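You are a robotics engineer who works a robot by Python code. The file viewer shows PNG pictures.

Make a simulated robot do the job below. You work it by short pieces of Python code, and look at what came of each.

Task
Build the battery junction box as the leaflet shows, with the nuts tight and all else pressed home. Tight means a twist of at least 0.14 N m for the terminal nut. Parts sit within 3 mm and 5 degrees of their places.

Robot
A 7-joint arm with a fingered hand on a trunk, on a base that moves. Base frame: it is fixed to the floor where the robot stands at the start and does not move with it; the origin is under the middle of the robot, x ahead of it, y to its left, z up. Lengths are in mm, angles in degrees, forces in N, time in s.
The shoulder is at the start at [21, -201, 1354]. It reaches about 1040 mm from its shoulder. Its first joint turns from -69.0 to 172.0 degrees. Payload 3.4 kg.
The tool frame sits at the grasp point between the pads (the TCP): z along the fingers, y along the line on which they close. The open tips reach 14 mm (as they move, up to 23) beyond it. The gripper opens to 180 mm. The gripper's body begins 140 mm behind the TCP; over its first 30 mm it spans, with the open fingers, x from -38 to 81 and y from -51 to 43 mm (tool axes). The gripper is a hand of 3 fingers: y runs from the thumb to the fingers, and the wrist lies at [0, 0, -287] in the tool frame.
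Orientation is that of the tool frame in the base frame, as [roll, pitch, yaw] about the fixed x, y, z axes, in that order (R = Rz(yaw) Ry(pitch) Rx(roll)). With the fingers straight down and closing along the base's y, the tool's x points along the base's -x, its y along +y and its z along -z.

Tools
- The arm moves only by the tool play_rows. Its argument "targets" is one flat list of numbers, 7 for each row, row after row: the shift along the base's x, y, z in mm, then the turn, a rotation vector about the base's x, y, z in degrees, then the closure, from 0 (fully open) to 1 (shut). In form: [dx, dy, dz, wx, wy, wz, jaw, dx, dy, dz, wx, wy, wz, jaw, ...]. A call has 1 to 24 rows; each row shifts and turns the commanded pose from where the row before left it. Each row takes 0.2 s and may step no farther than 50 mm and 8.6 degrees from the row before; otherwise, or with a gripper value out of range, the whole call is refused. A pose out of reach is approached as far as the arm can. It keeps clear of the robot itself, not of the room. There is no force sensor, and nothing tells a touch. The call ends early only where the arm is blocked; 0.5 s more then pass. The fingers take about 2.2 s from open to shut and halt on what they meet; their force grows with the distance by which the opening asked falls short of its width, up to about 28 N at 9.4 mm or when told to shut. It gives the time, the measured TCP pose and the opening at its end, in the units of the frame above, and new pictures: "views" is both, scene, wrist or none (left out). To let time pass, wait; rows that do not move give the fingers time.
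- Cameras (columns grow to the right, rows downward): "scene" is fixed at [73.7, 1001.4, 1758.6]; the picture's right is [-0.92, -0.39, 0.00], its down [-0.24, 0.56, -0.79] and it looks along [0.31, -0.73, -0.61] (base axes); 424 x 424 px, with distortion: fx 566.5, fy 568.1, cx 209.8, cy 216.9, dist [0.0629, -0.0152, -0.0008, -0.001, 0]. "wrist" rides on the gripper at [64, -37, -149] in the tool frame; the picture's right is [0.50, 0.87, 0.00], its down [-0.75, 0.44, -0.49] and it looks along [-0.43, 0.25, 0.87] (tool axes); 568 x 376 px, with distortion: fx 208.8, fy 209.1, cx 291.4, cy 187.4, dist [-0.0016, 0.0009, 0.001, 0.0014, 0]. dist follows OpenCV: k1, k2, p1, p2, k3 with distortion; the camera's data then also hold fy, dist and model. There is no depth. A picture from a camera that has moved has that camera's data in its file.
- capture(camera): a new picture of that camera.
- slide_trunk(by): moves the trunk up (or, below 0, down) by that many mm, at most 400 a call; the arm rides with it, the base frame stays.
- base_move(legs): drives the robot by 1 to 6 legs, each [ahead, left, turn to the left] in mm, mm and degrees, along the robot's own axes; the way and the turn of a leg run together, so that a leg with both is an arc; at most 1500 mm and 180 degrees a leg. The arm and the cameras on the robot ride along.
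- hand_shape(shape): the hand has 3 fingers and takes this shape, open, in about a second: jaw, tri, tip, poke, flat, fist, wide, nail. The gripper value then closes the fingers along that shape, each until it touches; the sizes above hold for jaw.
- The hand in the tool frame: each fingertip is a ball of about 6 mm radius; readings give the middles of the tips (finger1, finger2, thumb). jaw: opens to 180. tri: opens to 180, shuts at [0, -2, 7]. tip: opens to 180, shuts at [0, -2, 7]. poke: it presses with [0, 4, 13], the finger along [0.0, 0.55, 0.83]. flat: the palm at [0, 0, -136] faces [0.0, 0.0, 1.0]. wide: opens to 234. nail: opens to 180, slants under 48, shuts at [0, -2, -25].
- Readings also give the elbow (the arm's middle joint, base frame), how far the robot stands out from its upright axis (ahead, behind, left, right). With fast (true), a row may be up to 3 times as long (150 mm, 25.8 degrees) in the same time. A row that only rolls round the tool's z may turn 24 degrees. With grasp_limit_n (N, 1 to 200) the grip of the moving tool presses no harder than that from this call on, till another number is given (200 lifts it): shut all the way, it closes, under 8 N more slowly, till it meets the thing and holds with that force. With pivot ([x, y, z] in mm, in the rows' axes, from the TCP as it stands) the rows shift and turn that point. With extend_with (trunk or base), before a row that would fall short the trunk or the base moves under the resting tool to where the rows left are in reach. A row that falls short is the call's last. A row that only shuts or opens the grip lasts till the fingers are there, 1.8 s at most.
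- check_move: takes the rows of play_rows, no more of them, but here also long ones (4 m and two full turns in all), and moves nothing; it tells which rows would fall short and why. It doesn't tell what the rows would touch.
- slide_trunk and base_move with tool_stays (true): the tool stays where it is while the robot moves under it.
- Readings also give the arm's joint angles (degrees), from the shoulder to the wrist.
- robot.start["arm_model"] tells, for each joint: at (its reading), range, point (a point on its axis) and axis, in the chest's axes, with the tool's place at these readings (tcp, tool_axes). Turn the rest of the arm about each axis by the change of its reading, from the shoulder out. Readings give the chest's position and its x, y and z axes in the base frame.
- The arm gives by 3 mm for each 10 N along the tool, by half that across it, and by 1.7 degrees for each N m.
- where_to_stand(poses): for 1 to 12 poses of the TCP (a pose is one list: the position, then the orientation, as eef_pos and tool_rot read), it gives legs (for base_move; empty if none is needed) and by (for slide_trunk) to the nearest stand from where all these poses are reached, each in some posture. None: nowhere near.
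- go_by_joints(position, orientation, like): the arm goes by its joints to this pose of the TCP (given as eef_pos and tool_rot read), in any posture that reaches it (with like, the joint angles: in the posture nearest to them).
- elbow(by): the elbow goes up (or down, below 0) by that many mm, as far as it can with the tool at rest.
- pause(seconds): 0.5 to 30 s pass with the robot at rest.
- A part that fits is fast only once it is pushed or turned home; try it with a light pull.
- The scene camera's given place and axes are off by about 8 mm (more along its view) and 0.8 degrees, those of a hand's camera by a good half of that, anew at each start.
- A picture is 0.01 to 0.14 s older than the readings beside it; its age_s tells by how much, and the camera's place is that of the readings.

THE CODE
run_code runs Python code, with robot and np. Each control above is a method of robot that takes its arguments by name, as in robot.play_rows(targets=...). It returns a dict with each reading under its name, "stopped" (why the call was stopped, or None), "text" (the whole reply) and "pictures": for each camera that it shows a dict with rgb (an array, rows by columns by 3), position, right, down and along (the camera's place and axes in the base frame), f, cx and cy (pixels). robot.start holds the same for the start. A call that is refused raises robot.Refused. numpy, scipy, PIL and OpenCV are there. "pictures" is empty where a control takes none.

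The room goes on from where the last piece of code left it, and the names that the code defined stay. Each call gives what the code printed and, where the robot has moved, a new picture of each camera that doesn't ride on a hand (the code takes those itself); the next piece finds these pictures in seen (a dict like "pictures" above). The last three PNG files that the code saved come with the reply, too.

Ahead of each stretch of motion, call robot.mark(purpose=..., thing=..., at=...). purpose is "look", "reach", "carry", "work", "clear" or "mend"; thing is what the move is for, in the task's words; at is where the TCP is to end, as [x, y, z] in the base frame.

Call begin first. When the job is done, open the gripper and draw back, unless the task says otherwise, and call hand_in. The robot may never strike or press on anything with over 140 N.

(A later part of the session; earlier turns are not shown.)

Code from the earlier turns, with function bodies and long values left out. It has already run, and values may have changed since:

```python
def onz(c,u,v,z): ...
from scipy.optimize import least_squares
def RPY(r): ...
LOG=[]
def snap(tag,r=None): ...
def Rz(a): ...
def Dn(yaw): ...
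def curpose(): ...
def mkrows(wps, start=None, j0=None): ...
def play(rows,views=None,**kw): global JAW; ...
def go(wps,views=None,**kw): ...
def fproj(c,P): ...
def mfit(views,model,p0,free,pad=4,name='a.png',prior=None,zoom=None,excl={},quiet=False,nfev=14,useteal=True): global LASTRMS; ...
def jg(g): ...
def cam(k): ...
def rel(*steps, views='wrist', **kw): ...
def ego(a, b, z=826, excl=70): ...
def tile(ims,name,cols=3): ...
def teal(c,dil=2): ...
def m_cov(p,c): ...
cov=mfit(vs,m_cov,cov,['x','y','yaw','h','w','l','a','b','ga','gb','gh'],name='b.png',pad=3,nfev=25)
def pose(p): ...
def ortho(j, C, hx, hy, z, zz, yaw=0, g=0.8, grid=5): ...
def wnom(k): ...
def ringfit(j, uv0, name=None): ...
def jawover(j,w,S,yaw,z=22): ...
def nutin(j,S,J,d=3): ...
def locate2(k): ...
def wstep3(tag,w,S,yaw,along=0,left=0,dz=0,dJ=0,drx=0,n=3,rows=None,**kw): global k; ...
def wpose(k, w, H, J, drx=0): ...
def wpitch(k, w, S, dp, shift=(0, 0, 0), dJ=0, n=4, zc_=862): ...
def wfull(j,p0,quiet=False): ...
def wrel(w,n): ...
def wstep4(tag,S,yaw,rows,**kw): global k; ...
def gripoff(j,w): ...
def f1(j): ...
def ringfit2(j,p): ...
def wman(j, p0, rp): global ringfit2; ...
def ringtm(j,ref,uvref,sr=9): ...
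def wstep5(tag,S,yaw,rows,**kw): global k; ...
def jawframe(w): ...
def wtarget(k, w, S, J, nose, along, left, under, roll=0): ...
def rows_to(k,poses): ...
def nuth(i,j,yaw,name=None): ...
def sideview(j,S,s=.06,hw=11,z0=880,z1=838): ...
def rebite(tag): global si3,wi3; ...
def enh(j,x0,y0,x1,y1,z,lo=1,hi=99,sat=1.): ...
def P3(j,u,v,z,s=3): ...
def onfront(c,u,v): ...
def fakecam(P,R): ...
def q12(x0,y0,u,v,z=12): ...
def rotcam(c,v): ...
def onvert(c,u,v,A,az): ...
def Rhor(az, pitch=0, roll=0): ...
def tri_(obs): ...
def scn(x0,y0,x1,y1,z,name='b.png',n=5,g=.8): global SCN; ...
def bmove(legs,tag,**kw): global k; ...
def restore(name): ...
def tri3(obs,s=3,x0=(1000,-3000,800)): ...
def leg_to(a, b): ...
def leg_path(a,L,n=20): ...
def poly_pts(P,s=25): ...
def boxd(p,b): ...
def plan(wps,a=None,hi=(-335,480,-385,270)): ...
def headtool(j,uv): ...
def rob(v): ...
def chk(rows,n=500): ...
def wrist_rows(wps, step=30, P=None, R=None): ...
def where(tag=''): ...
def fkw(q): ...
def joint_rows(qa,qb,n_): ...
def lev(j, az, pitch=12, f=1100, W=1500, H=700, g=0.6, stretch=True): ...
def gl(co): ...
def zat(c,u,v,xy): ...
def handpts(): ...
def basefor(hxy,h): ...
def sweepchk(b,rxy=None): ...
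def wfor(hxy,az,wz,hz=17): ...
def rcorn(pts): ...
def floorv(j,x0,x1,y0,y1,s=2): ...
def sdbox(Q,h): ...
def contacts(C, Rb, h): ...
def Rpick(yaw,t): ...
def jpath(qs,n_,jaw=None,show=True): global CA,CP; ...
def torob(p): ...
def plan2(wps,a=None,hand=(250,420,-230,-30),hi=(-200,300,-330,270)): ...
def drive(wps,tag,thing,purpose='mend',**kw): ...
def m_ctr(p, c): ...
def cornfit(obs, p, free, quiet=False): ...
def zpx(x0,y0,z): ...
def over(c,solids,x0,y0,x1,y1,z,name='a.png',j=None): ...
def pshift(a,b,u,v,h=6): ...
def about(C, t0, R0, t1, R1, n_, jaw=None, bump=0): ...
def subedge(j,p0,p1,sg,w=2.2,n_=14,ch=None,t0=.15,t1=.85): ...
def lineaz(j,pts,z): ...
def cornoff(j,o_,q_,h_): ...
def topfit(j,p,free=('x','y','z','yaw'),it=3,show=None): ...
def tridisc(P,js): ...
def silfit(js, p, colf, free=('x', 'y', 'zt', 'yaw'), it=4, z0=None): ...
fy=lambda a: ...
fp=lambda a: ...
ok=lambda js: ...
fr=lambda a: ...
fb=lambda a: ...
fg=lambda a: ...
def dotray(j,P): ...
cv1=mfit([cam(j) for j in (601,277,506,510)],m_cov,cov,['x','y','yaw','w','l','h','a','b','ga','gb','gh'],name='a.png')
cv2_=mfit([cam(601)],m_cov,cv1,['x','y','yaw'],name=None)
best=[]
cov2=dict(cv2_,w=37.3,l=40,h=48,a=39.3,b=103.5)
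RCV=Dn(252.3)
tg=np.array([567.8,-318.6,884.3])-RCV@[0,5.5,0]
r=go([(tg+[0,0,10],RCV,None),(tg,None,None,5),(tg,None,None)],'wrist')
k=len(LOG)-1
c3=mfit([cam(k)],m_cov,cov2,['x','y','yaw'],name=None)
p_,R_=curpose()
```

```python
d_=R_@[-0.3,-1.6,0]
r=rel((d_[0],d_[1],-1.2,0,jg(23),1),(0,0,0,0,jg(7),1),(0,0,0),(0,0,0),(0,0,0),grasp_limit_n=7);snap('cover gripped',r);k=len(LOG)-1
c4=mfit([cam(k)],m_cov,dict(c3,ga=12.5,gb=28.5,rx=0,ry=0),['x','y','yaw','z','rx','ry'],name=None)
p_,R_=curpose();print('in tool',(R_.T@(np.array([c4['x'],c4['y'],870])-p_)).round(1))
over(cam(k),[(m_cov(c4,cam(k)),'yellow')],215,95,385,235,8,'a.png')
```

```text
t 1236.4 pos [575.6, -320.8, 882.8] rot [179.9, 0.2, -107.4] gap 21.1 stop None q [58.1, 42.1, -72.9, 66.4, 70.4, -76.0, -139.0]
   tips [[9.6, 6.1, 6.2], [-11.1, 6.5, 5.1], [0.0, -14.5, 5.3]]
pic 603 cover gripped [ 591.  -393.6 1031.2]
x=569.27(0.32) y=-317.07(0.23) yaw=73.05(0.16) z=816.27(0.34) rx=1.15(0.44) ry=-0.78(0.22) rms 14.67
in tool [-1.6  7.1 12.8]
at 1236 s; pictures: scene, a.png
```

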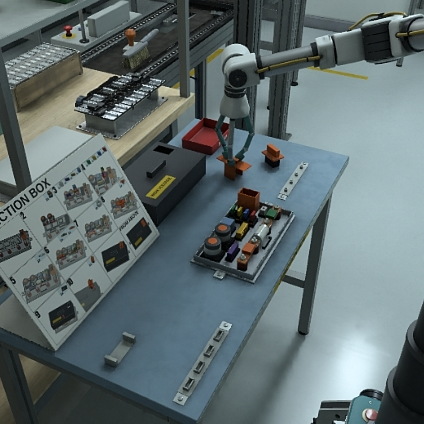

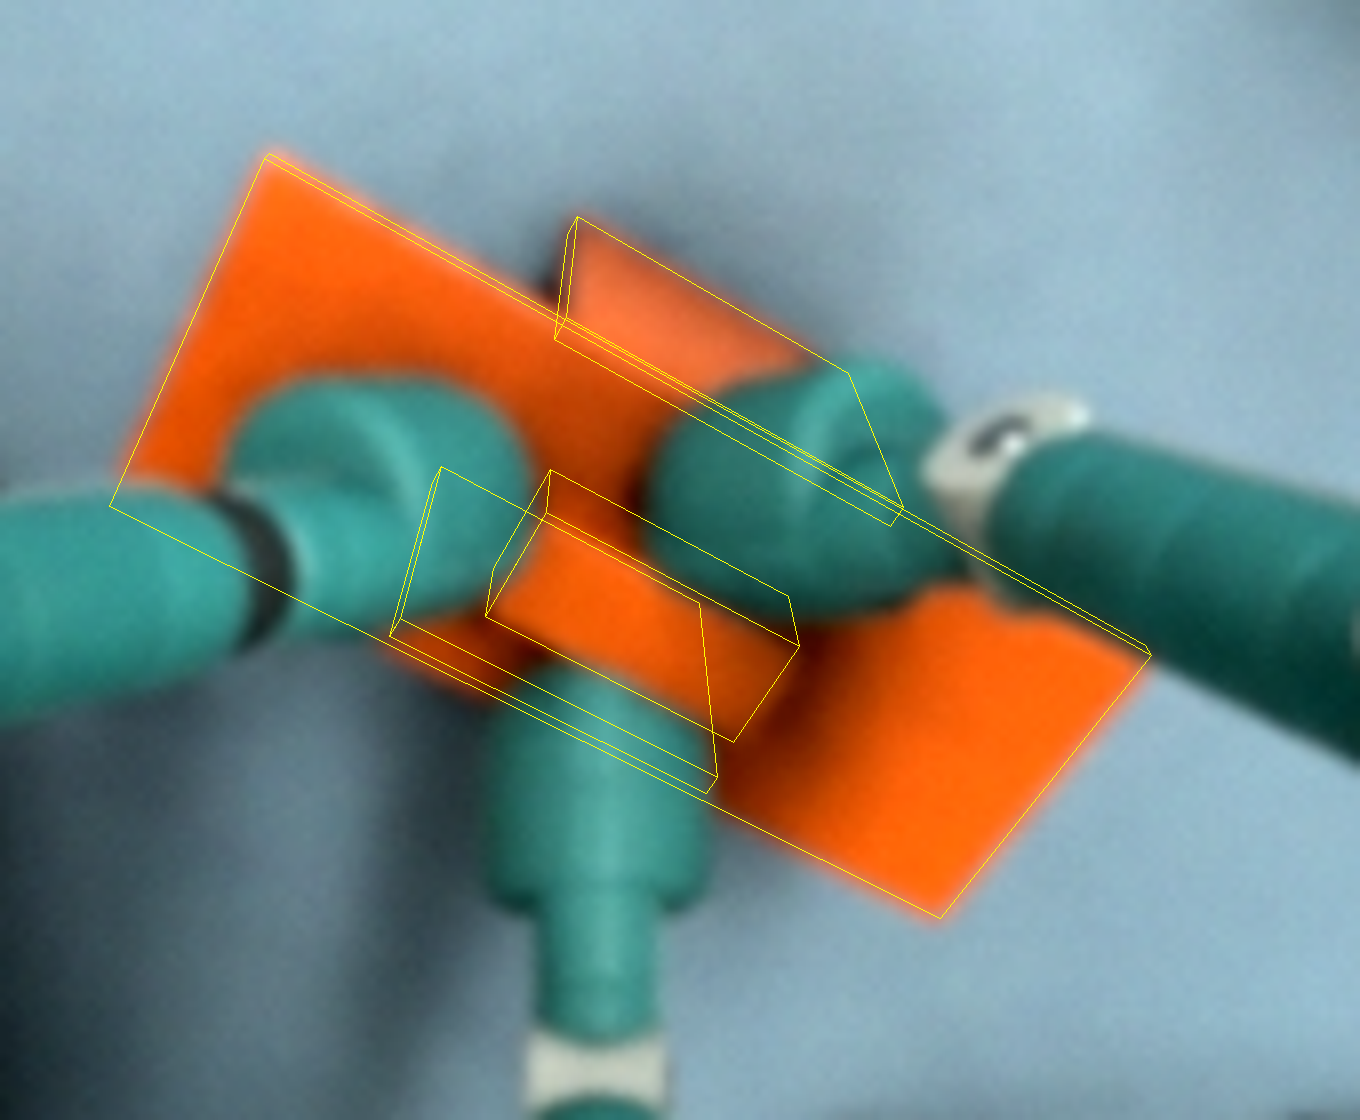

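```python
p_,R_=curpose();RP=Dn(177.0);PKC=np.array([392.4,-57.4,0]);tg=PKC-RP@[-1,6,0]+[0,0,936]
robot.mark(purpose='carry',thing='orange fuse cover',at=[float(tg[0]),float(tg[1]),889.])
rows=mkrows([(p_+[0,0,16],None,None,8),(p_+[-15,20,60],Dn(246),None),((500,-215,968),Dn(222),None),((425,-110,966),Dn(190),None),(tg+[3,-5,14],RP,None),(tg,RP,None),(tg,RP,None)])
if chk(rows):
    r=play(rows,'wrist');snap('cover over fuse',r);k=len(LOG)-1
    p_,R_=curpose();g_=dict(c4,x=PKC[0],y=PKC[1],z=p_[2]-63.5,yaw=-2.7,rx=0,ry=0)
    c5=mfit([cam(k)],m_cov,g_,['x','y','yaw','z','rx','ry'],name=None)
    over(cam(k),[(m_cov(c5,cam(k)),'yellow')],200,70,400,235,8,'a.png')
```

```text
15 every row is in reach
fingertips at the last pose, as now bent (base frame): [[381.0, -58.0, 930.0], [402.0, -59.0, 931.0], [390.0, -78.0, 930.0]]
t 1240.5 pos [391.3, -65.4, 935.7] rot [180.0, -0.3, 177.0] gap 19.4 stop None q [46.6, 42.1, -71.6, 118.7, 56.8, -93.8, -16.2]
   tips [[9.6, 6.1, 6.2], [-11.0, 6.0, 5.5], [-0.3, -12.6, 6.5]]
pic 604 cover over fuse [ 323.8  -98.7 1085.8]
x=390.67(0.46) y=-62.01(0.49) yaw=-6.32(0.20) z=873.75(0.74) rx=-10.06(0.50) ry=0.89(0.39) rms 16.09
at 1241 s; pictures: scene, a.png
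```

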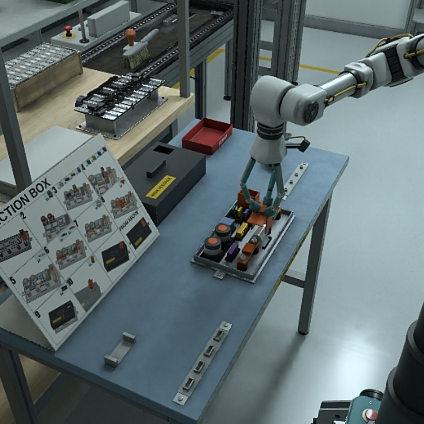

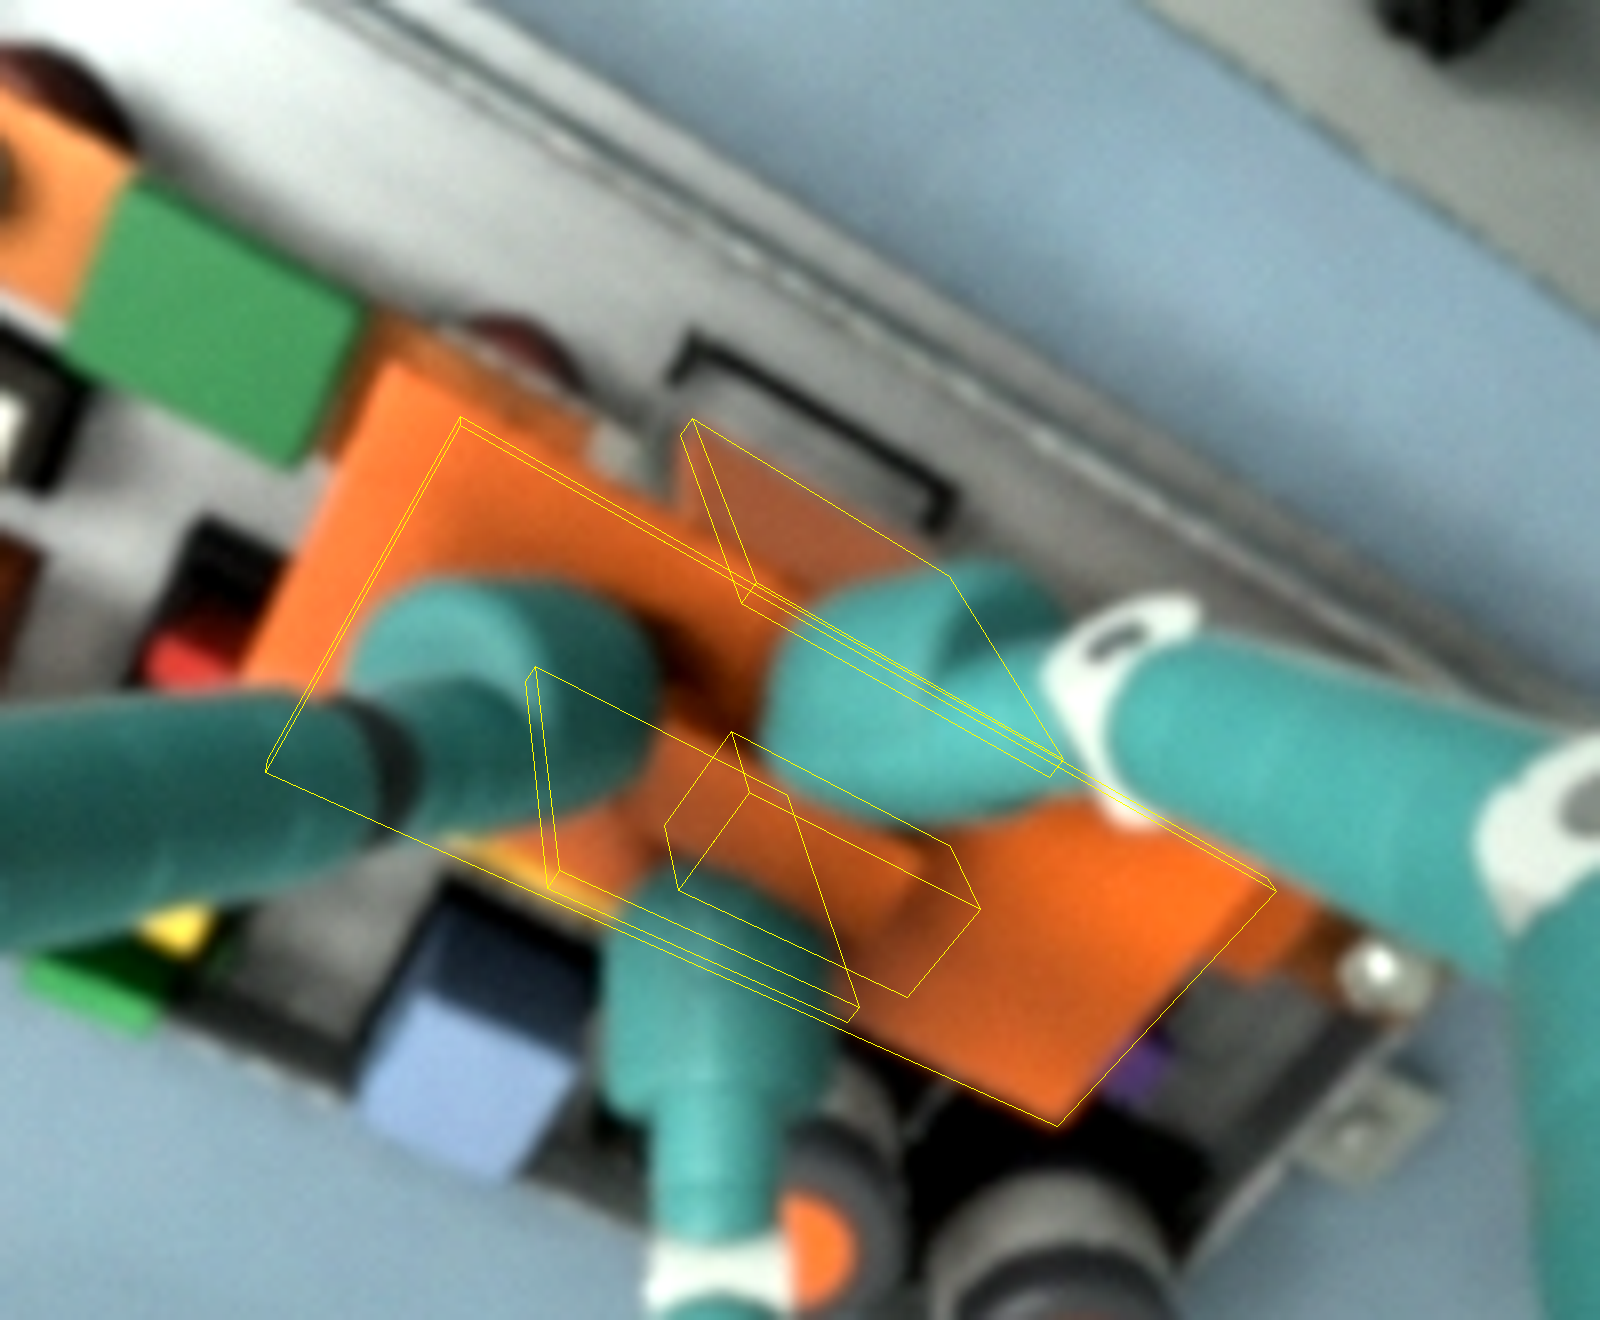

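```python
def ptfit(obs,p,free,pri={}):
    def f(x):
        q={**p,**dict(zip(free,x))};R,O=pose(q)
        return np.r_[np.concatenate([fproj(c,(O+R@np.array(s(q) if callable(s) else s,float))[None])[0]-uv for c,s,uv in obs]),[(q[n]-v[0])/v[1]*.3 for n,v in pri.items()]]
    r_=least_squares(f,[p[n] for n in free]);q={**p,**dict(zip(free,[float(v) for v in r_.x]))};print({n:round(q[n],2) for n in free},'res',np.abs(r_.fun).max().round(2));return q
tile([enh(j,*b,14,sat=1.3) for j in (602,604) for b in ((238,104,268,134),(272,106,312,140),(318,170,368,220))],'a.png',3)
```

```text
at 1241 s; pictures: none, as the robot has not moved
```

```python
tile([enh(j,*b,13,sat=1.3) for j in (602,604) for b in ((232,100,272,140),(272,100,322,150),(320,168,370,218))],'d.png',3)
```

```text
at 1241 s; pictures: d.png
```

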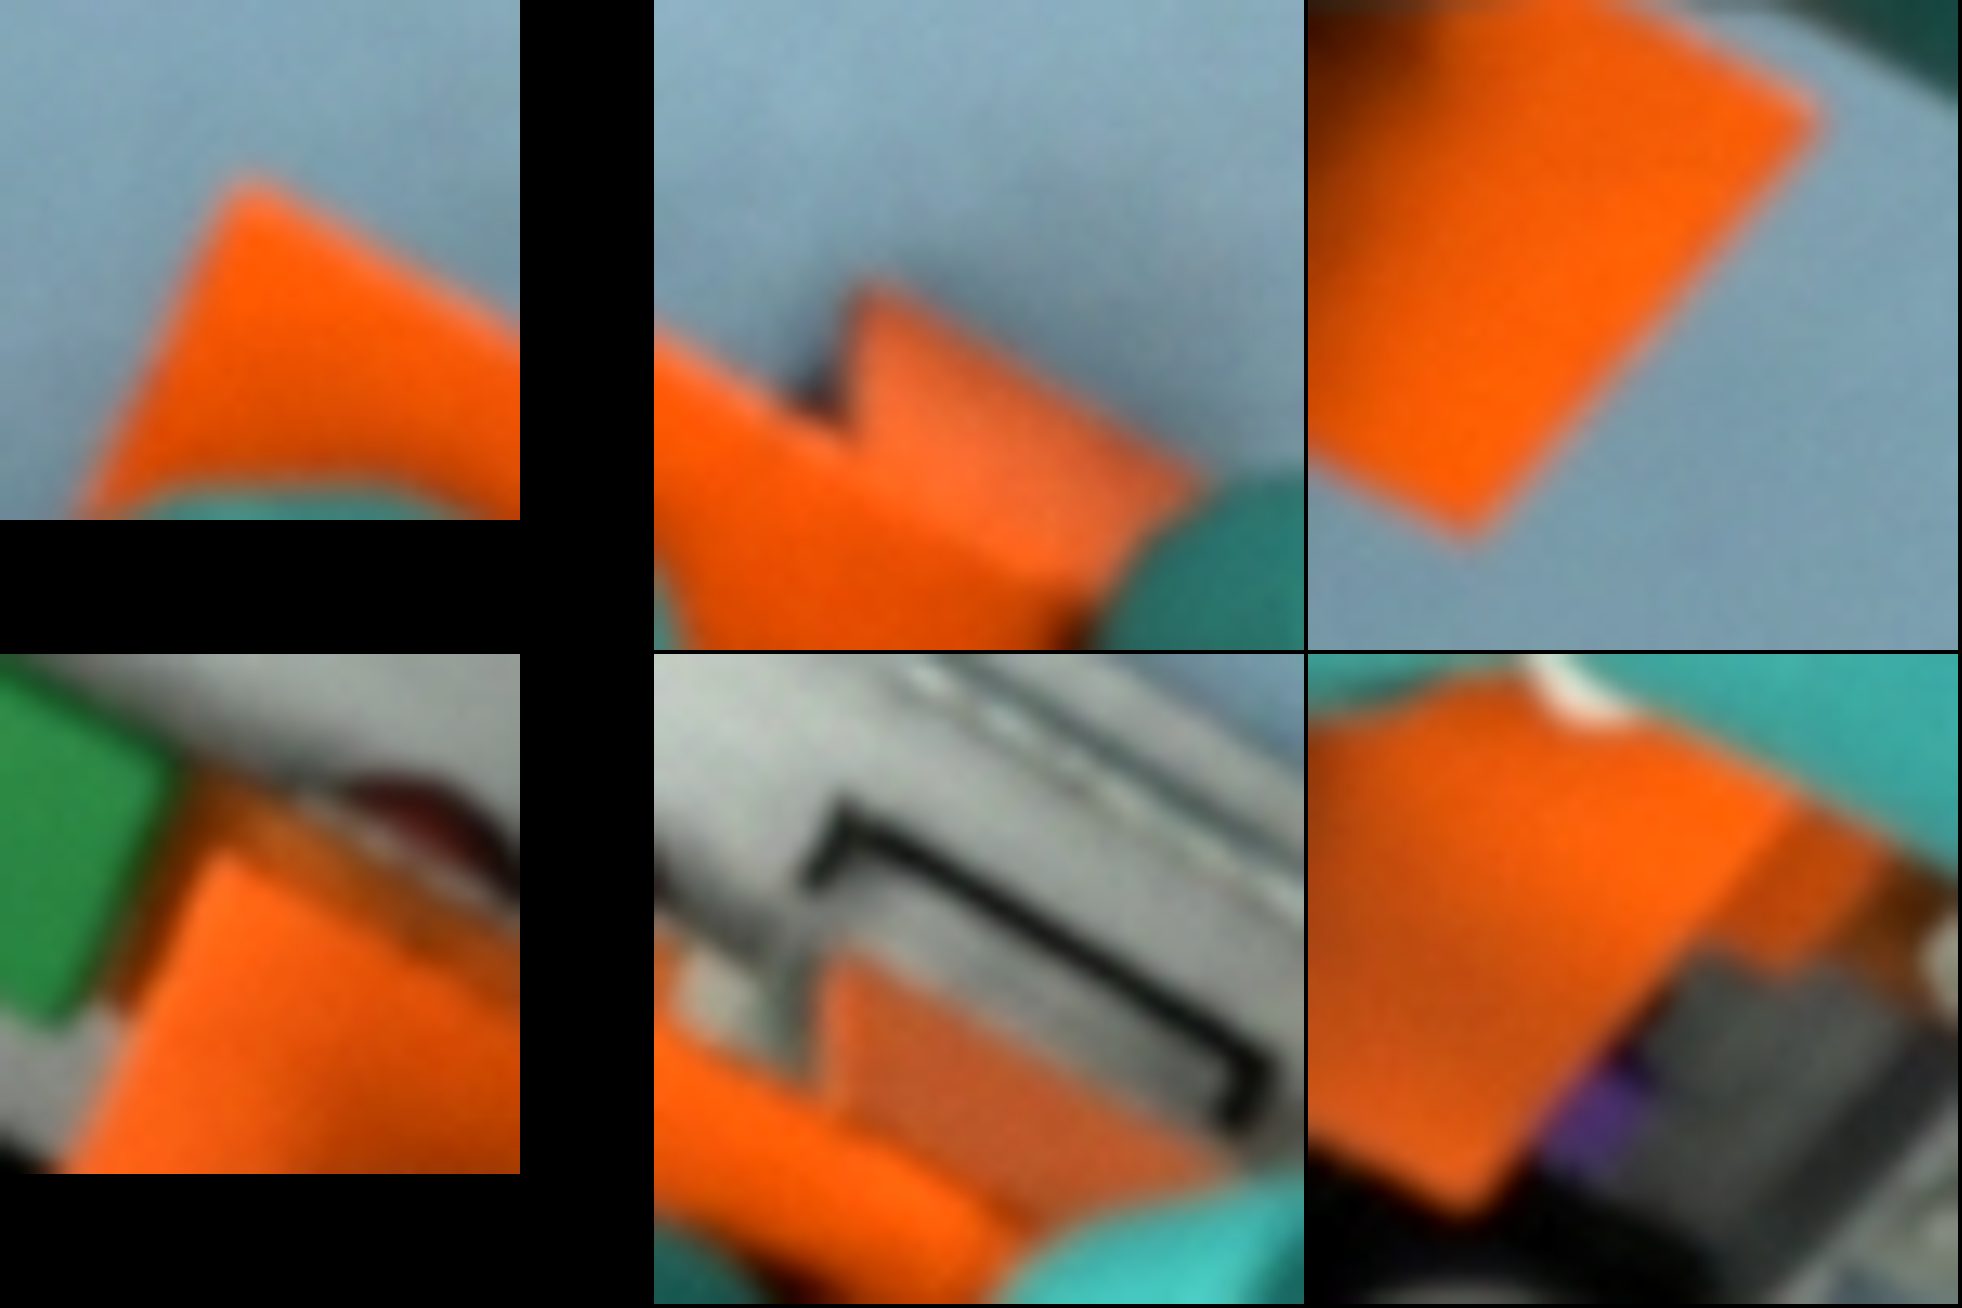

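```python
T1,T2,T3=zpx(232,100,13),zpx(272,100,13),zpx(320,168,13)
CP=dict(r1=lambda q:(-q['a']/2,-q['b']/2,q['h']+1),r2=lambda q:(-q['a']/2,q['b']/2,q['h']+1.5),r3=lambda q:(q['a']/2,q['b']/2,q['h']+2.5),l=lambda q:(-q['wo']/2,-q['l']/2,0),j=lambda q:(-q['wo']/2,-q['l']/2,q['h']))
o602=dict(r1=T1(245,165),l=T2(214,268),j=T2(198,445),r2=T3(527,112),r3=T3(162,552))
o604=dict(r1=T1(218,191),l=T2(181,291),j=T2(161,446),r2=T3(504,141),r3=T3(160,571))
m0=dict(c3,wo=40,rx=0,ry=0,z=819.5,a=40,b=104)
m1=ptfit([(cam(602),CP[n],u) for n,u in o602.items()],m0,['x','y','yaw','a','b','wo','l','h'],dict(h=(48,1.5)))
m2=ptfit([(cam(604),CP[n],u) for n,u in o604.items()],dict(m1,x=392,y=-59,z=872,yaw=-2.7),['x','y','z','yaw','rx','ry'])
c=cam(604);print('bracket',onz(c,*T2(191,141),825.3).round(1),onz(c,*T2(631,411),828).round(1))
for nm,P in (('outer -x,-y',(-23.5,-23.6)),('outer -x,+y',(-23.5,23.6))): print(nm,(PKC+Rz(-2.7)@[P[0],P[1],0]).round(1))
p_,R_=curpose();print(p_,R_.T@(np.array([m2['x'],m2['y'],m2['z']])-p_))
c=cam(602);print(RPY(LOG[602]['rot']).T@(np.array([m1['x'],m1['y'],m1['z']])-LOG[602]['eef']))
```

```text
{'x': 569.03, 'y': -319.27, 'yaw': 71.89, 'a': 40.89, 'b': 103.77, 'wo': 40.08, 'l': 40.87, 'h': 47.87} res 0.45
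{'x': 391.39, 'y': -59.46, 'z': 872.05, 'yaw': -3.14, 'rx': 0.96, 'ry': -0.34} res 1.15
bracket [367.4 -80.4 825.3] [370.  -33.4 828. ]
outer -x,-y [367.8 -79.9   0. ]
outer -x,+y [370.  -32.7   0. ]
[391.3 -65.4 935.7] [-0.1  5.9 63.6]
[-0.4  4.7 65.2]
at 1241 s; pictures: none, as the robot has not moved
```

```python
r=rel((0.5,1.5,-6,0.4,None,1),(0,0,-32.5,0,None,3),(0,0,0));snap('cover above brackets',r);k=len(LOG)-1
tile([enh(k,*b,13,sat=1.3) for b in ((232,100,272,140),(272,100,322,150),(320,168,370,218))],'d.png',3)
enh(k,274,106,320,146,26,sat=1.3).save('a.png')
```

```text
t 1242.0 pos [390.6, -63.6, 899.3] rot [180.0, -0.3, 177.0] gap 19.5 stop None q [44.3, 40.9, -73.5, 114.9, 53.4, -90.2, -17.7]
   tips [[9.6, 6.1, 6.2], [-11.0, 6.0, 5.5], [-0.3, -12.6, 6.5]]
pic 605 cover above brackets [ 325.2  -96.8 1048. ]
at 1242 s; pictures: scene, d.png, a.png
```

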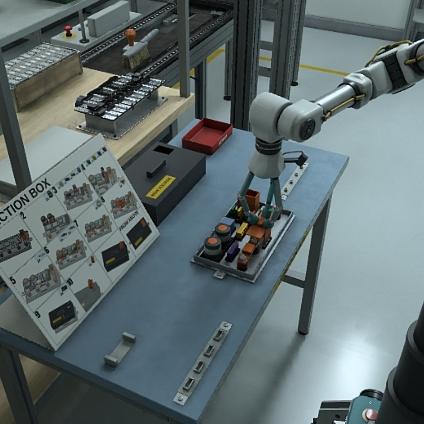

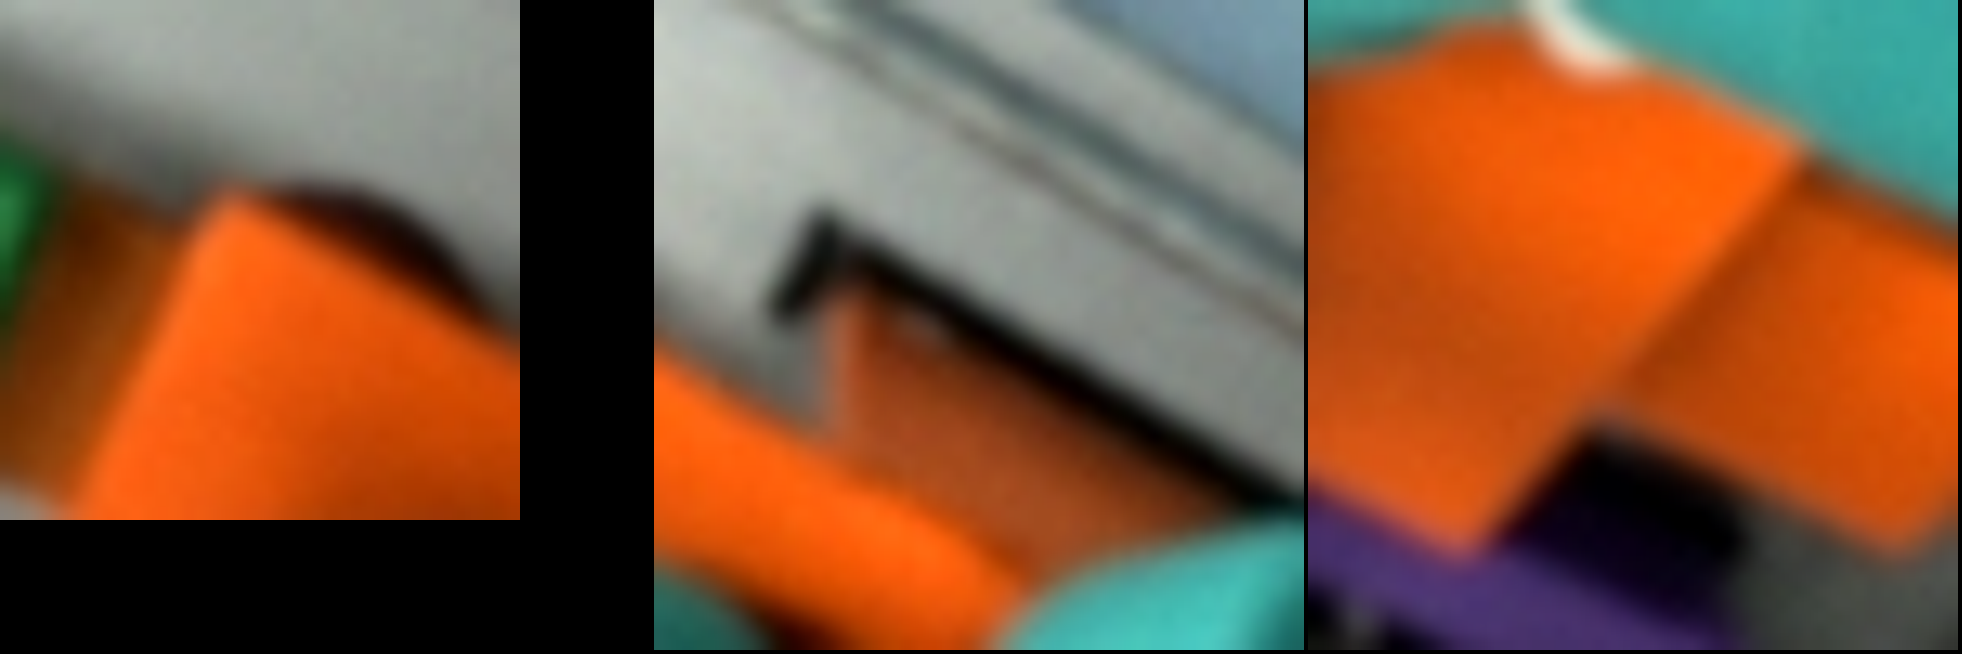

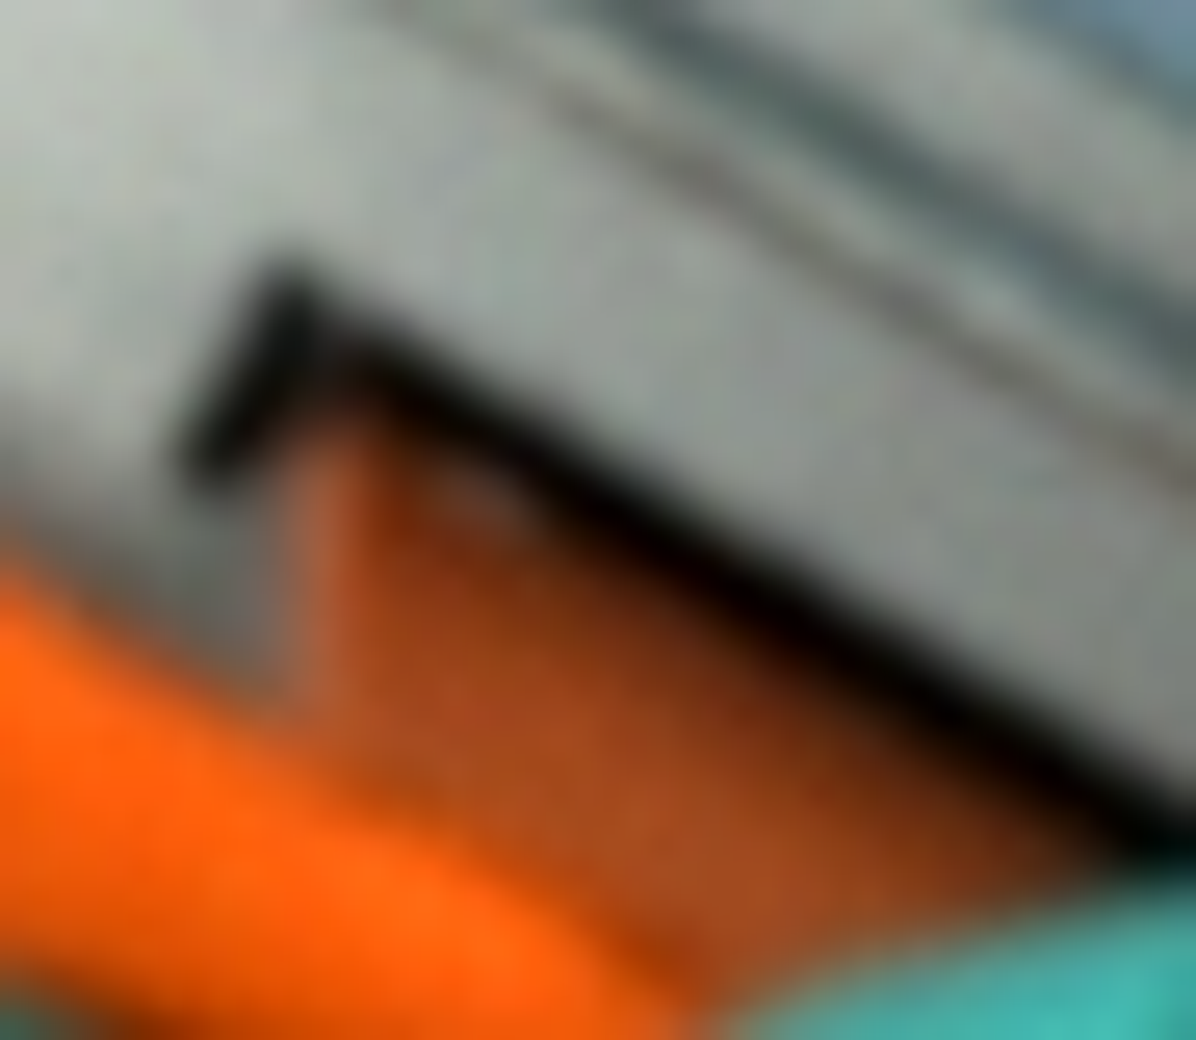

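```python
Zq=zpx(274,106,26);c=cam(k)
Oc=onz(c,*Zq(283,238),825.3)
for nm,u in (('corner',Zq(345,380)),('edge a',Zq(500,505)),('edge b',Zq(1050,815))):
    print(nm,(Rz(2.7)@(onz(c,*u,835.)-Oc)).round(1))
for u in (Zq(700,490),Zq(1100,740),Zq(170,460)): print('outer wall line',(Rz(2.7)@(onz(c,*u,825.3)-Oc)).round(1))
for u in (Zq(500,462),Zq(262,462)): print('inner top',(Rz(2.7)@(onz(c,*u,830.5)-Oc)).round(1))
o605=dict(r1=T1(222,183),l=Zq(345,380),j=T2(172,440),r2=T3(504,145),r3=T3(160,565))
m3=ptfit([(c,CP[n],u) for n,u in o605.items()],dict(m2,z=835),['x','y','z','yaw','rx','ry']);print(Oc,(Oc+Rz(-2.7)@[23.5,23.6,0]).round(1))
```

```text
corner [1.7 3.7 9.7]
edge a [ 2.8 11.1  9.7]
edge b [ 2.5 35.6  9.7]
outer wall line [ 0.3 18.9  0. ]
outer wall line [ 0.8 38.1  0. ]
outer wall line [9.5 0.2 0. ]
inner top [ 2.3 10.9  5.2]
inner top [6.8 2.9 5.2]
{'x': 390.55, 'y': -56.86, 'z': 834.03, 'yaw': -3.38, 'rx': 1.15, 'ry': 1.62} res 1.26
[367.3 -80.3 825.3] [391.9 -57.9 825.3]
at 1242 s; pictures: none, as the robot has not moved
```

```python
r=rel((1.4,0,-1.5,0.3,None,1),(0,0,-6,0,None,3),(0,0,0));snap('cover entering',r);k=len(LOG)-1
ego(k-1,k);print(pshift(k-1,k,249,115),pshift(k-1,k,332,210),pshift(k-1,k,286,130,4))
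tile([enh(k,*b,13,sat=1.3) for b in ((232,100,272,140),(272,100,322,150),(320,168,370,218))],'d.png',3)
enh(k,274,106,320,146,26,sat=1.3).save('a.png')
```

```text
t 1243.4 pos [393.8, -62.3, 891.0] rot [-179.7, -0.1, 177.5] gap 19.7 stop None q [44.1, 40.4, -74.0, 113.7, 52.7, -89.7, -18.4]
   tips [[9.6, 6.1, 6.2], [-11.0, 6.0, 5.5], [-0.3, -12.6, 6.5]]
pic 606 cover entering [ 327.8  -95.5 1040.3]
ego 605->606 TCP shift [2.88, -0.07, -7.21] turn [-0.55, 0.17, 0.42] n 87 med 0.17
[ 0.2 -0.6] [-0.3  0.6] [1.  1.8]
at 1243 s; pictures: scene, d.png, a.png
```

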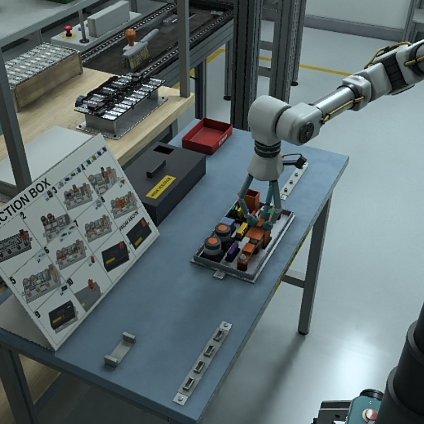

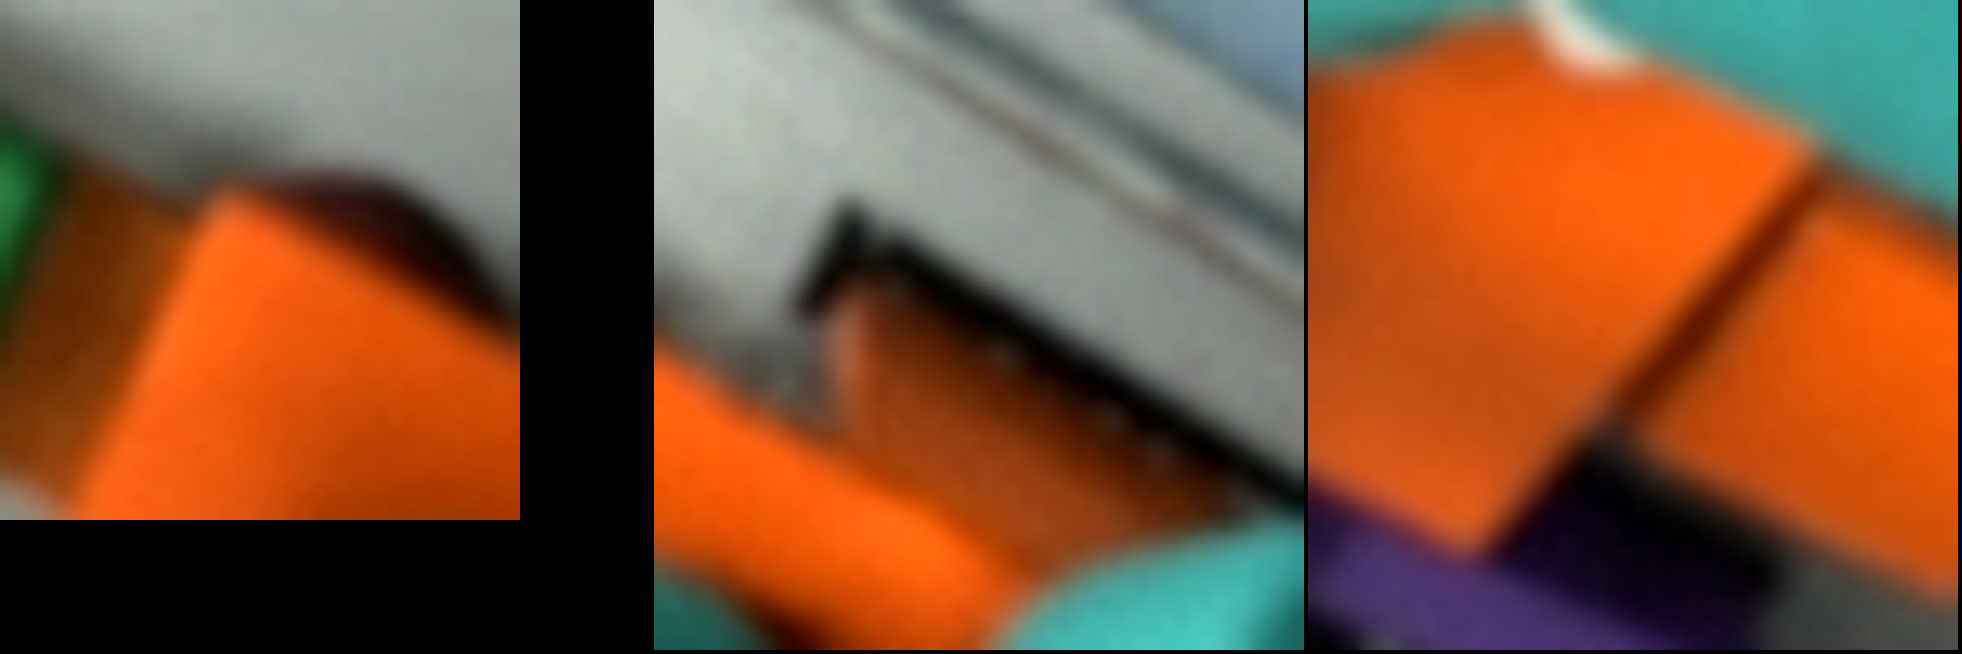

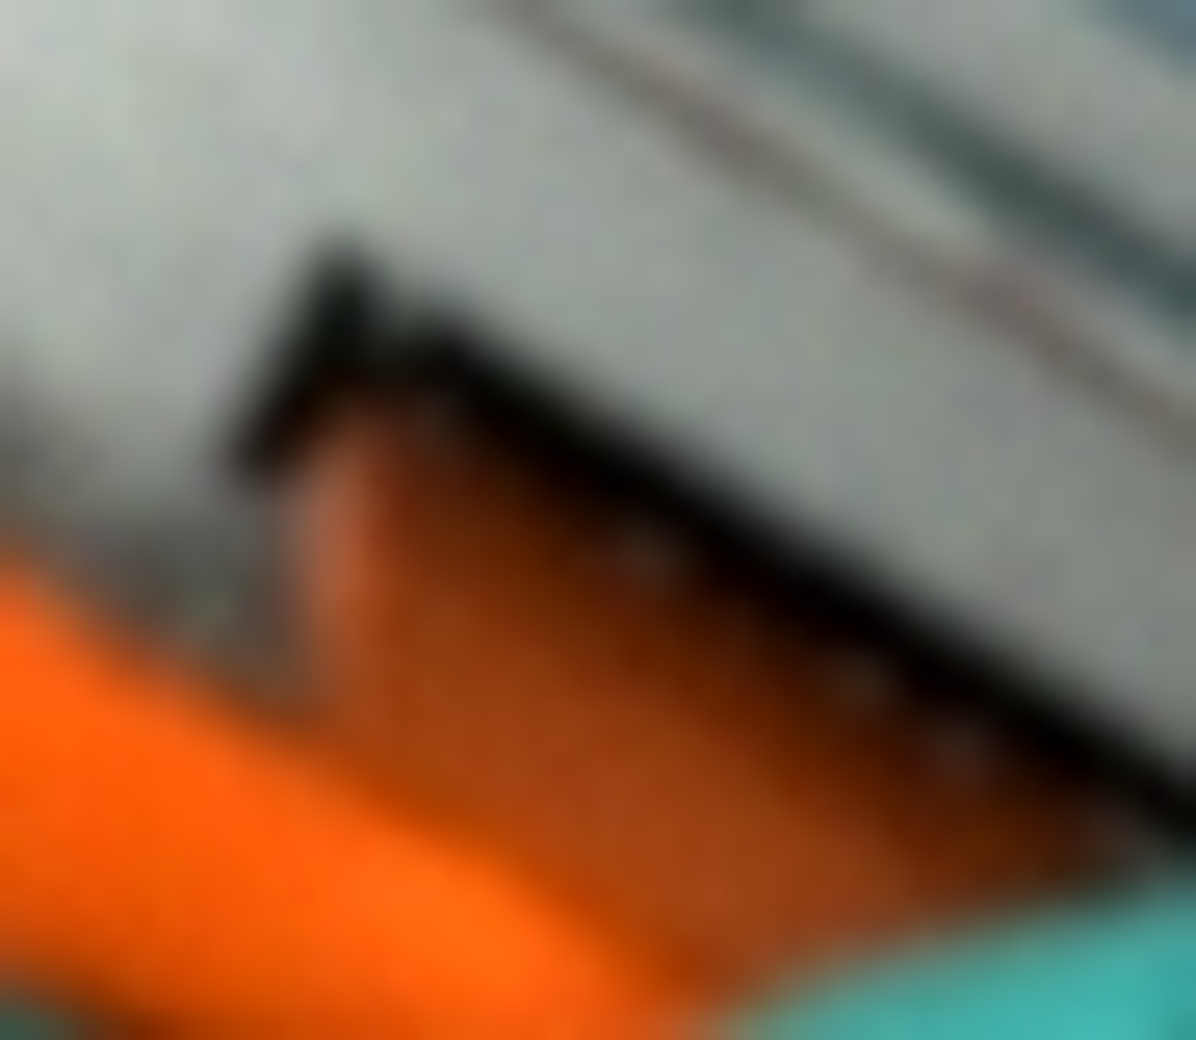

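```python
robot.mark(purpose='work',thing='orange fuse cover',at=[392.5,-63,887])
r=rel((-0.4,0,-6,0,None,2),(0,0,0));snap('cover press a',r);ego(-2,-1)
r=rel((0,0,-8.5,0,None,3),(0,0,0));snap('cover press b',r);ego(-2,-1);k=len(LOG)-1
for a in (k-2,k-1): print(pshift(a,a+1,249,115),pshift(a,a+1,332,210),pshift(a,a+1,286,130,4))
tile([enh(j,225,90,385,225,5) for j in (k-2,k-1,k)],'a.png',2)
```

```text
t 1244.1 pos [391.7, -63.7, 890.0] rot [-179.7, 0.1, 177.5] gap 19.0 stop None q [43.9, 40.4, -74.1, 113.6, 52.3, -89.4, -18.5]
   tips [[9.6, 6.1, 6.2], [-10.3, 6.3, 6.2], [-0.3, -12.6, 6.5]]
pic 607 cover press a [ 325.8  -96.7 1038.6]
ego 606->607 TCP shift [-0.84, -0.37, -1.85] turn [-0.01, -0.11, -0.05] n 85 med 0.13
t 1245.0 pos [393.4, -62.5, 887.8] rot [-179.6, 0.4, 177.5] gap 23.3 stop None q [43.9, 40.1, -74.2, 113.1, 52.0, -89.3, -18.6]
   tips [[9.7, 5.4, 5.3], [-9.8, 5.2, 5.6], [-0.6, -14.0, 5.1]]
pic 608 cover press b [ 325.9  -94.8 1036.6]
ego 607->608 TCP shift [-0.02, 1.19, -0.98] turn [-0.16, -0.21, 0.0] n 81 med 0.08
[0.  0.4] [-0.1  0.4] [-0.2 -1.2]
[-0.8 -0.8] [-0.8 -0.1] [-1.5  0.4]
at 1245 s; pictures: scene, a.png
```

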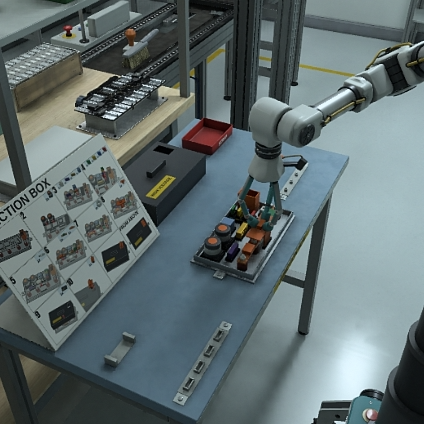

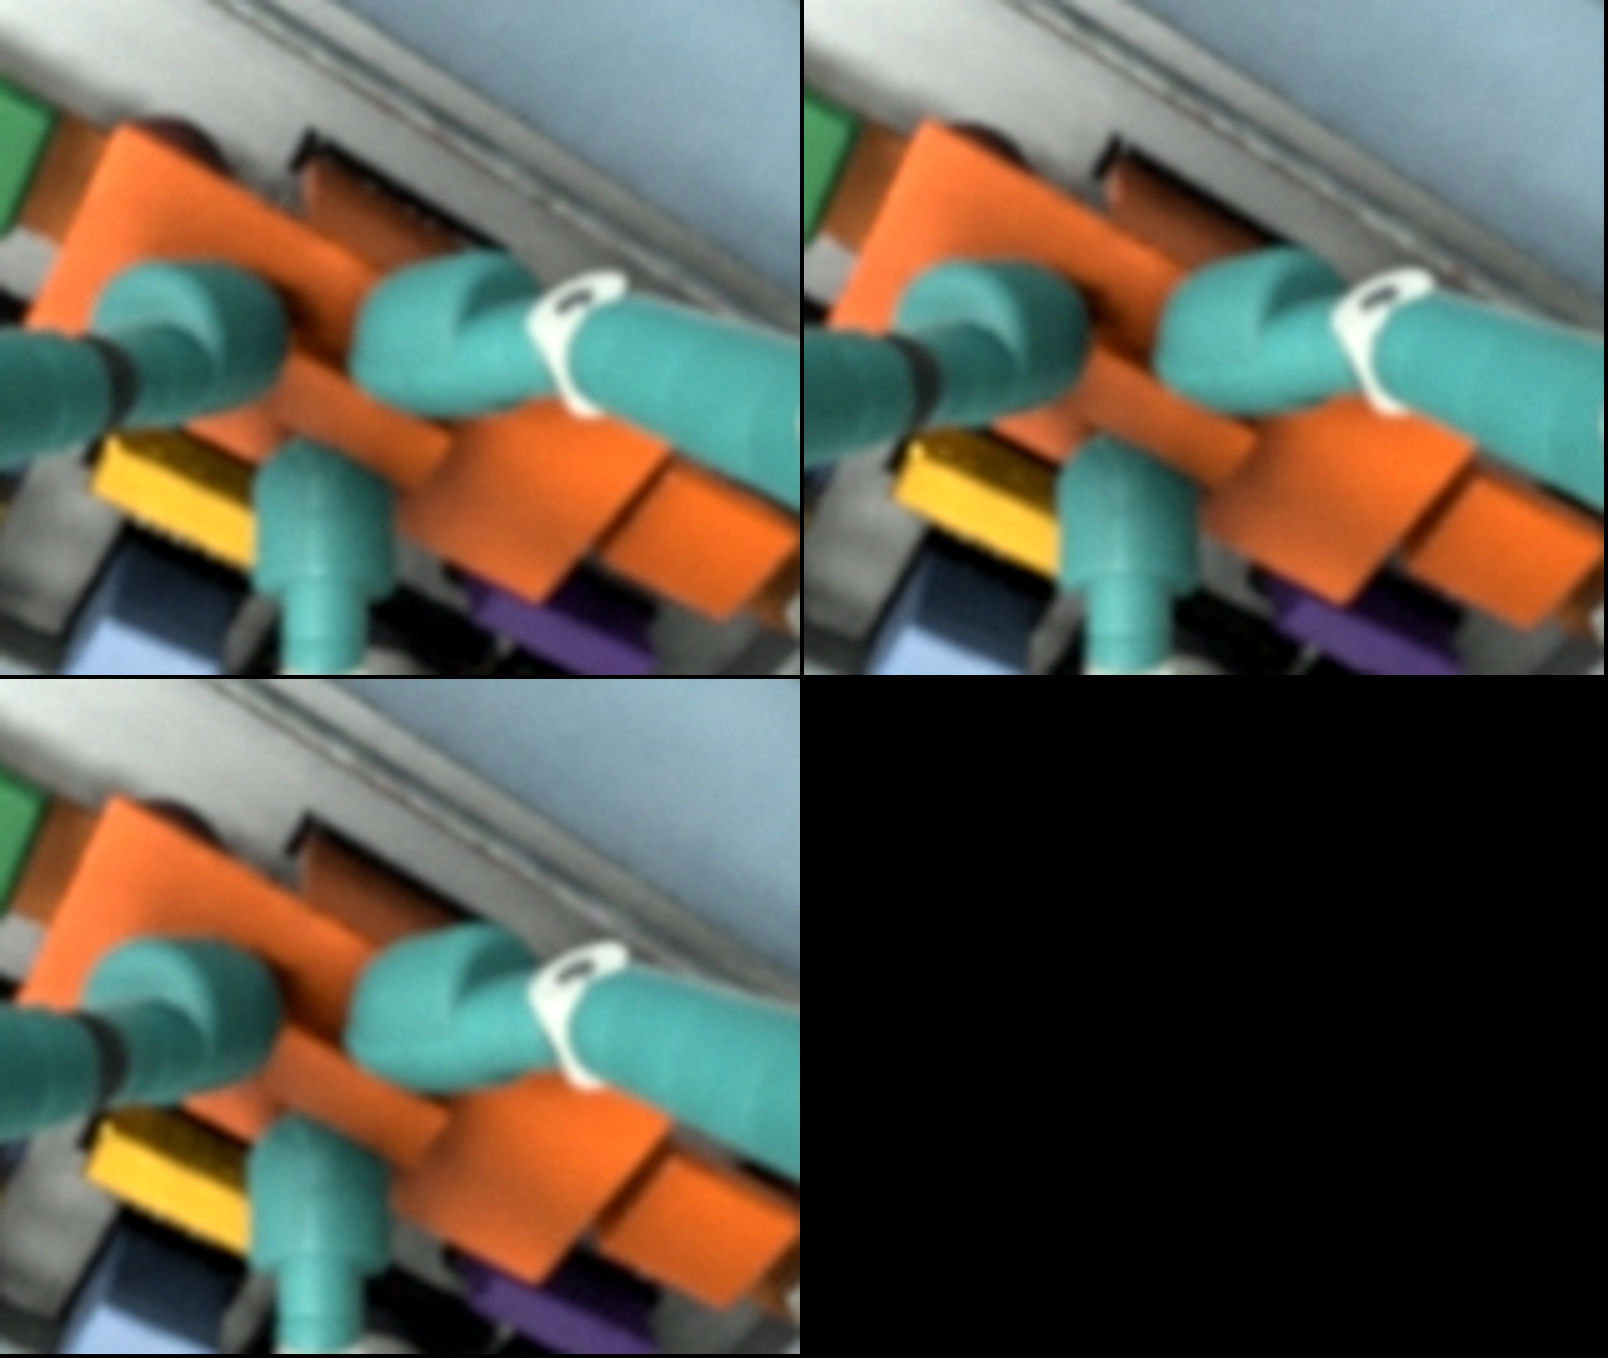

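```python
r=rel((0,0,13,0,None,3),(0,0,0));snap('cover unloaded',r);ego(-2,-1)
r=rel((0,0,3.2,0,None,2),(0,0,0));snap('cover pull',r);ego(-2,-1);k=len(LOG)-1
for a in (k-2,k-1): print(pshift(a,a+1,249,115),pshift(a,a+1,332,210),pshift(a,a+1,286,130,4))
tile([enh(j,225,90,385,225,5) for j in (k-1,k)],'a.png',2)
```

```text
t 1245.9 pos [392.1, -63.1, 888.1] rot [-179.6, -0.2, 177.4] gap 21.7 stop None q [43.9, 40.3, -74.0, 113.5, 52.5, -89.6, -18.5]
   tips [[11.4, 4.5, 4.9], [-9.8, 5.2, 5.6], [-0.6, -14.0, 5.1]]
pic 609 cover unloaded [ 326.8  -97.4 1038.4]
ego 608->609 TCP shift [0.09, -0.69, 0.61] turn [0.08, 0.36, -0.0] n 85 med 0.09
t 1246.6 pos [392.7, -63.7, 889.8] rot [-179.6, -0.2, 177.4] gap 20.9 stop None q [43.9, 40.4, -74.0, 113.9, 52.5, -89.8, -18.3]
   tips [[10.5, 5.1, 6.0], [-11.2, 5.0, 6.9], [-0.1, -14.1, 5.5]]
pic 610 cover pull [ 326.5  -95.4 1040.5]
ego 609->610 TCP shift [-0.38, 0.09, 1.38] turn [0.08, 0.09, 0.01] n 87 med 0.06
[0.6 0.6] [0.5 0.1] [ 0.5 -0.8]
[-0.1  0.1] [-0.5 -0.6] [-0.3  0.2]
at 1247 s; pictures: scene, a.png
```

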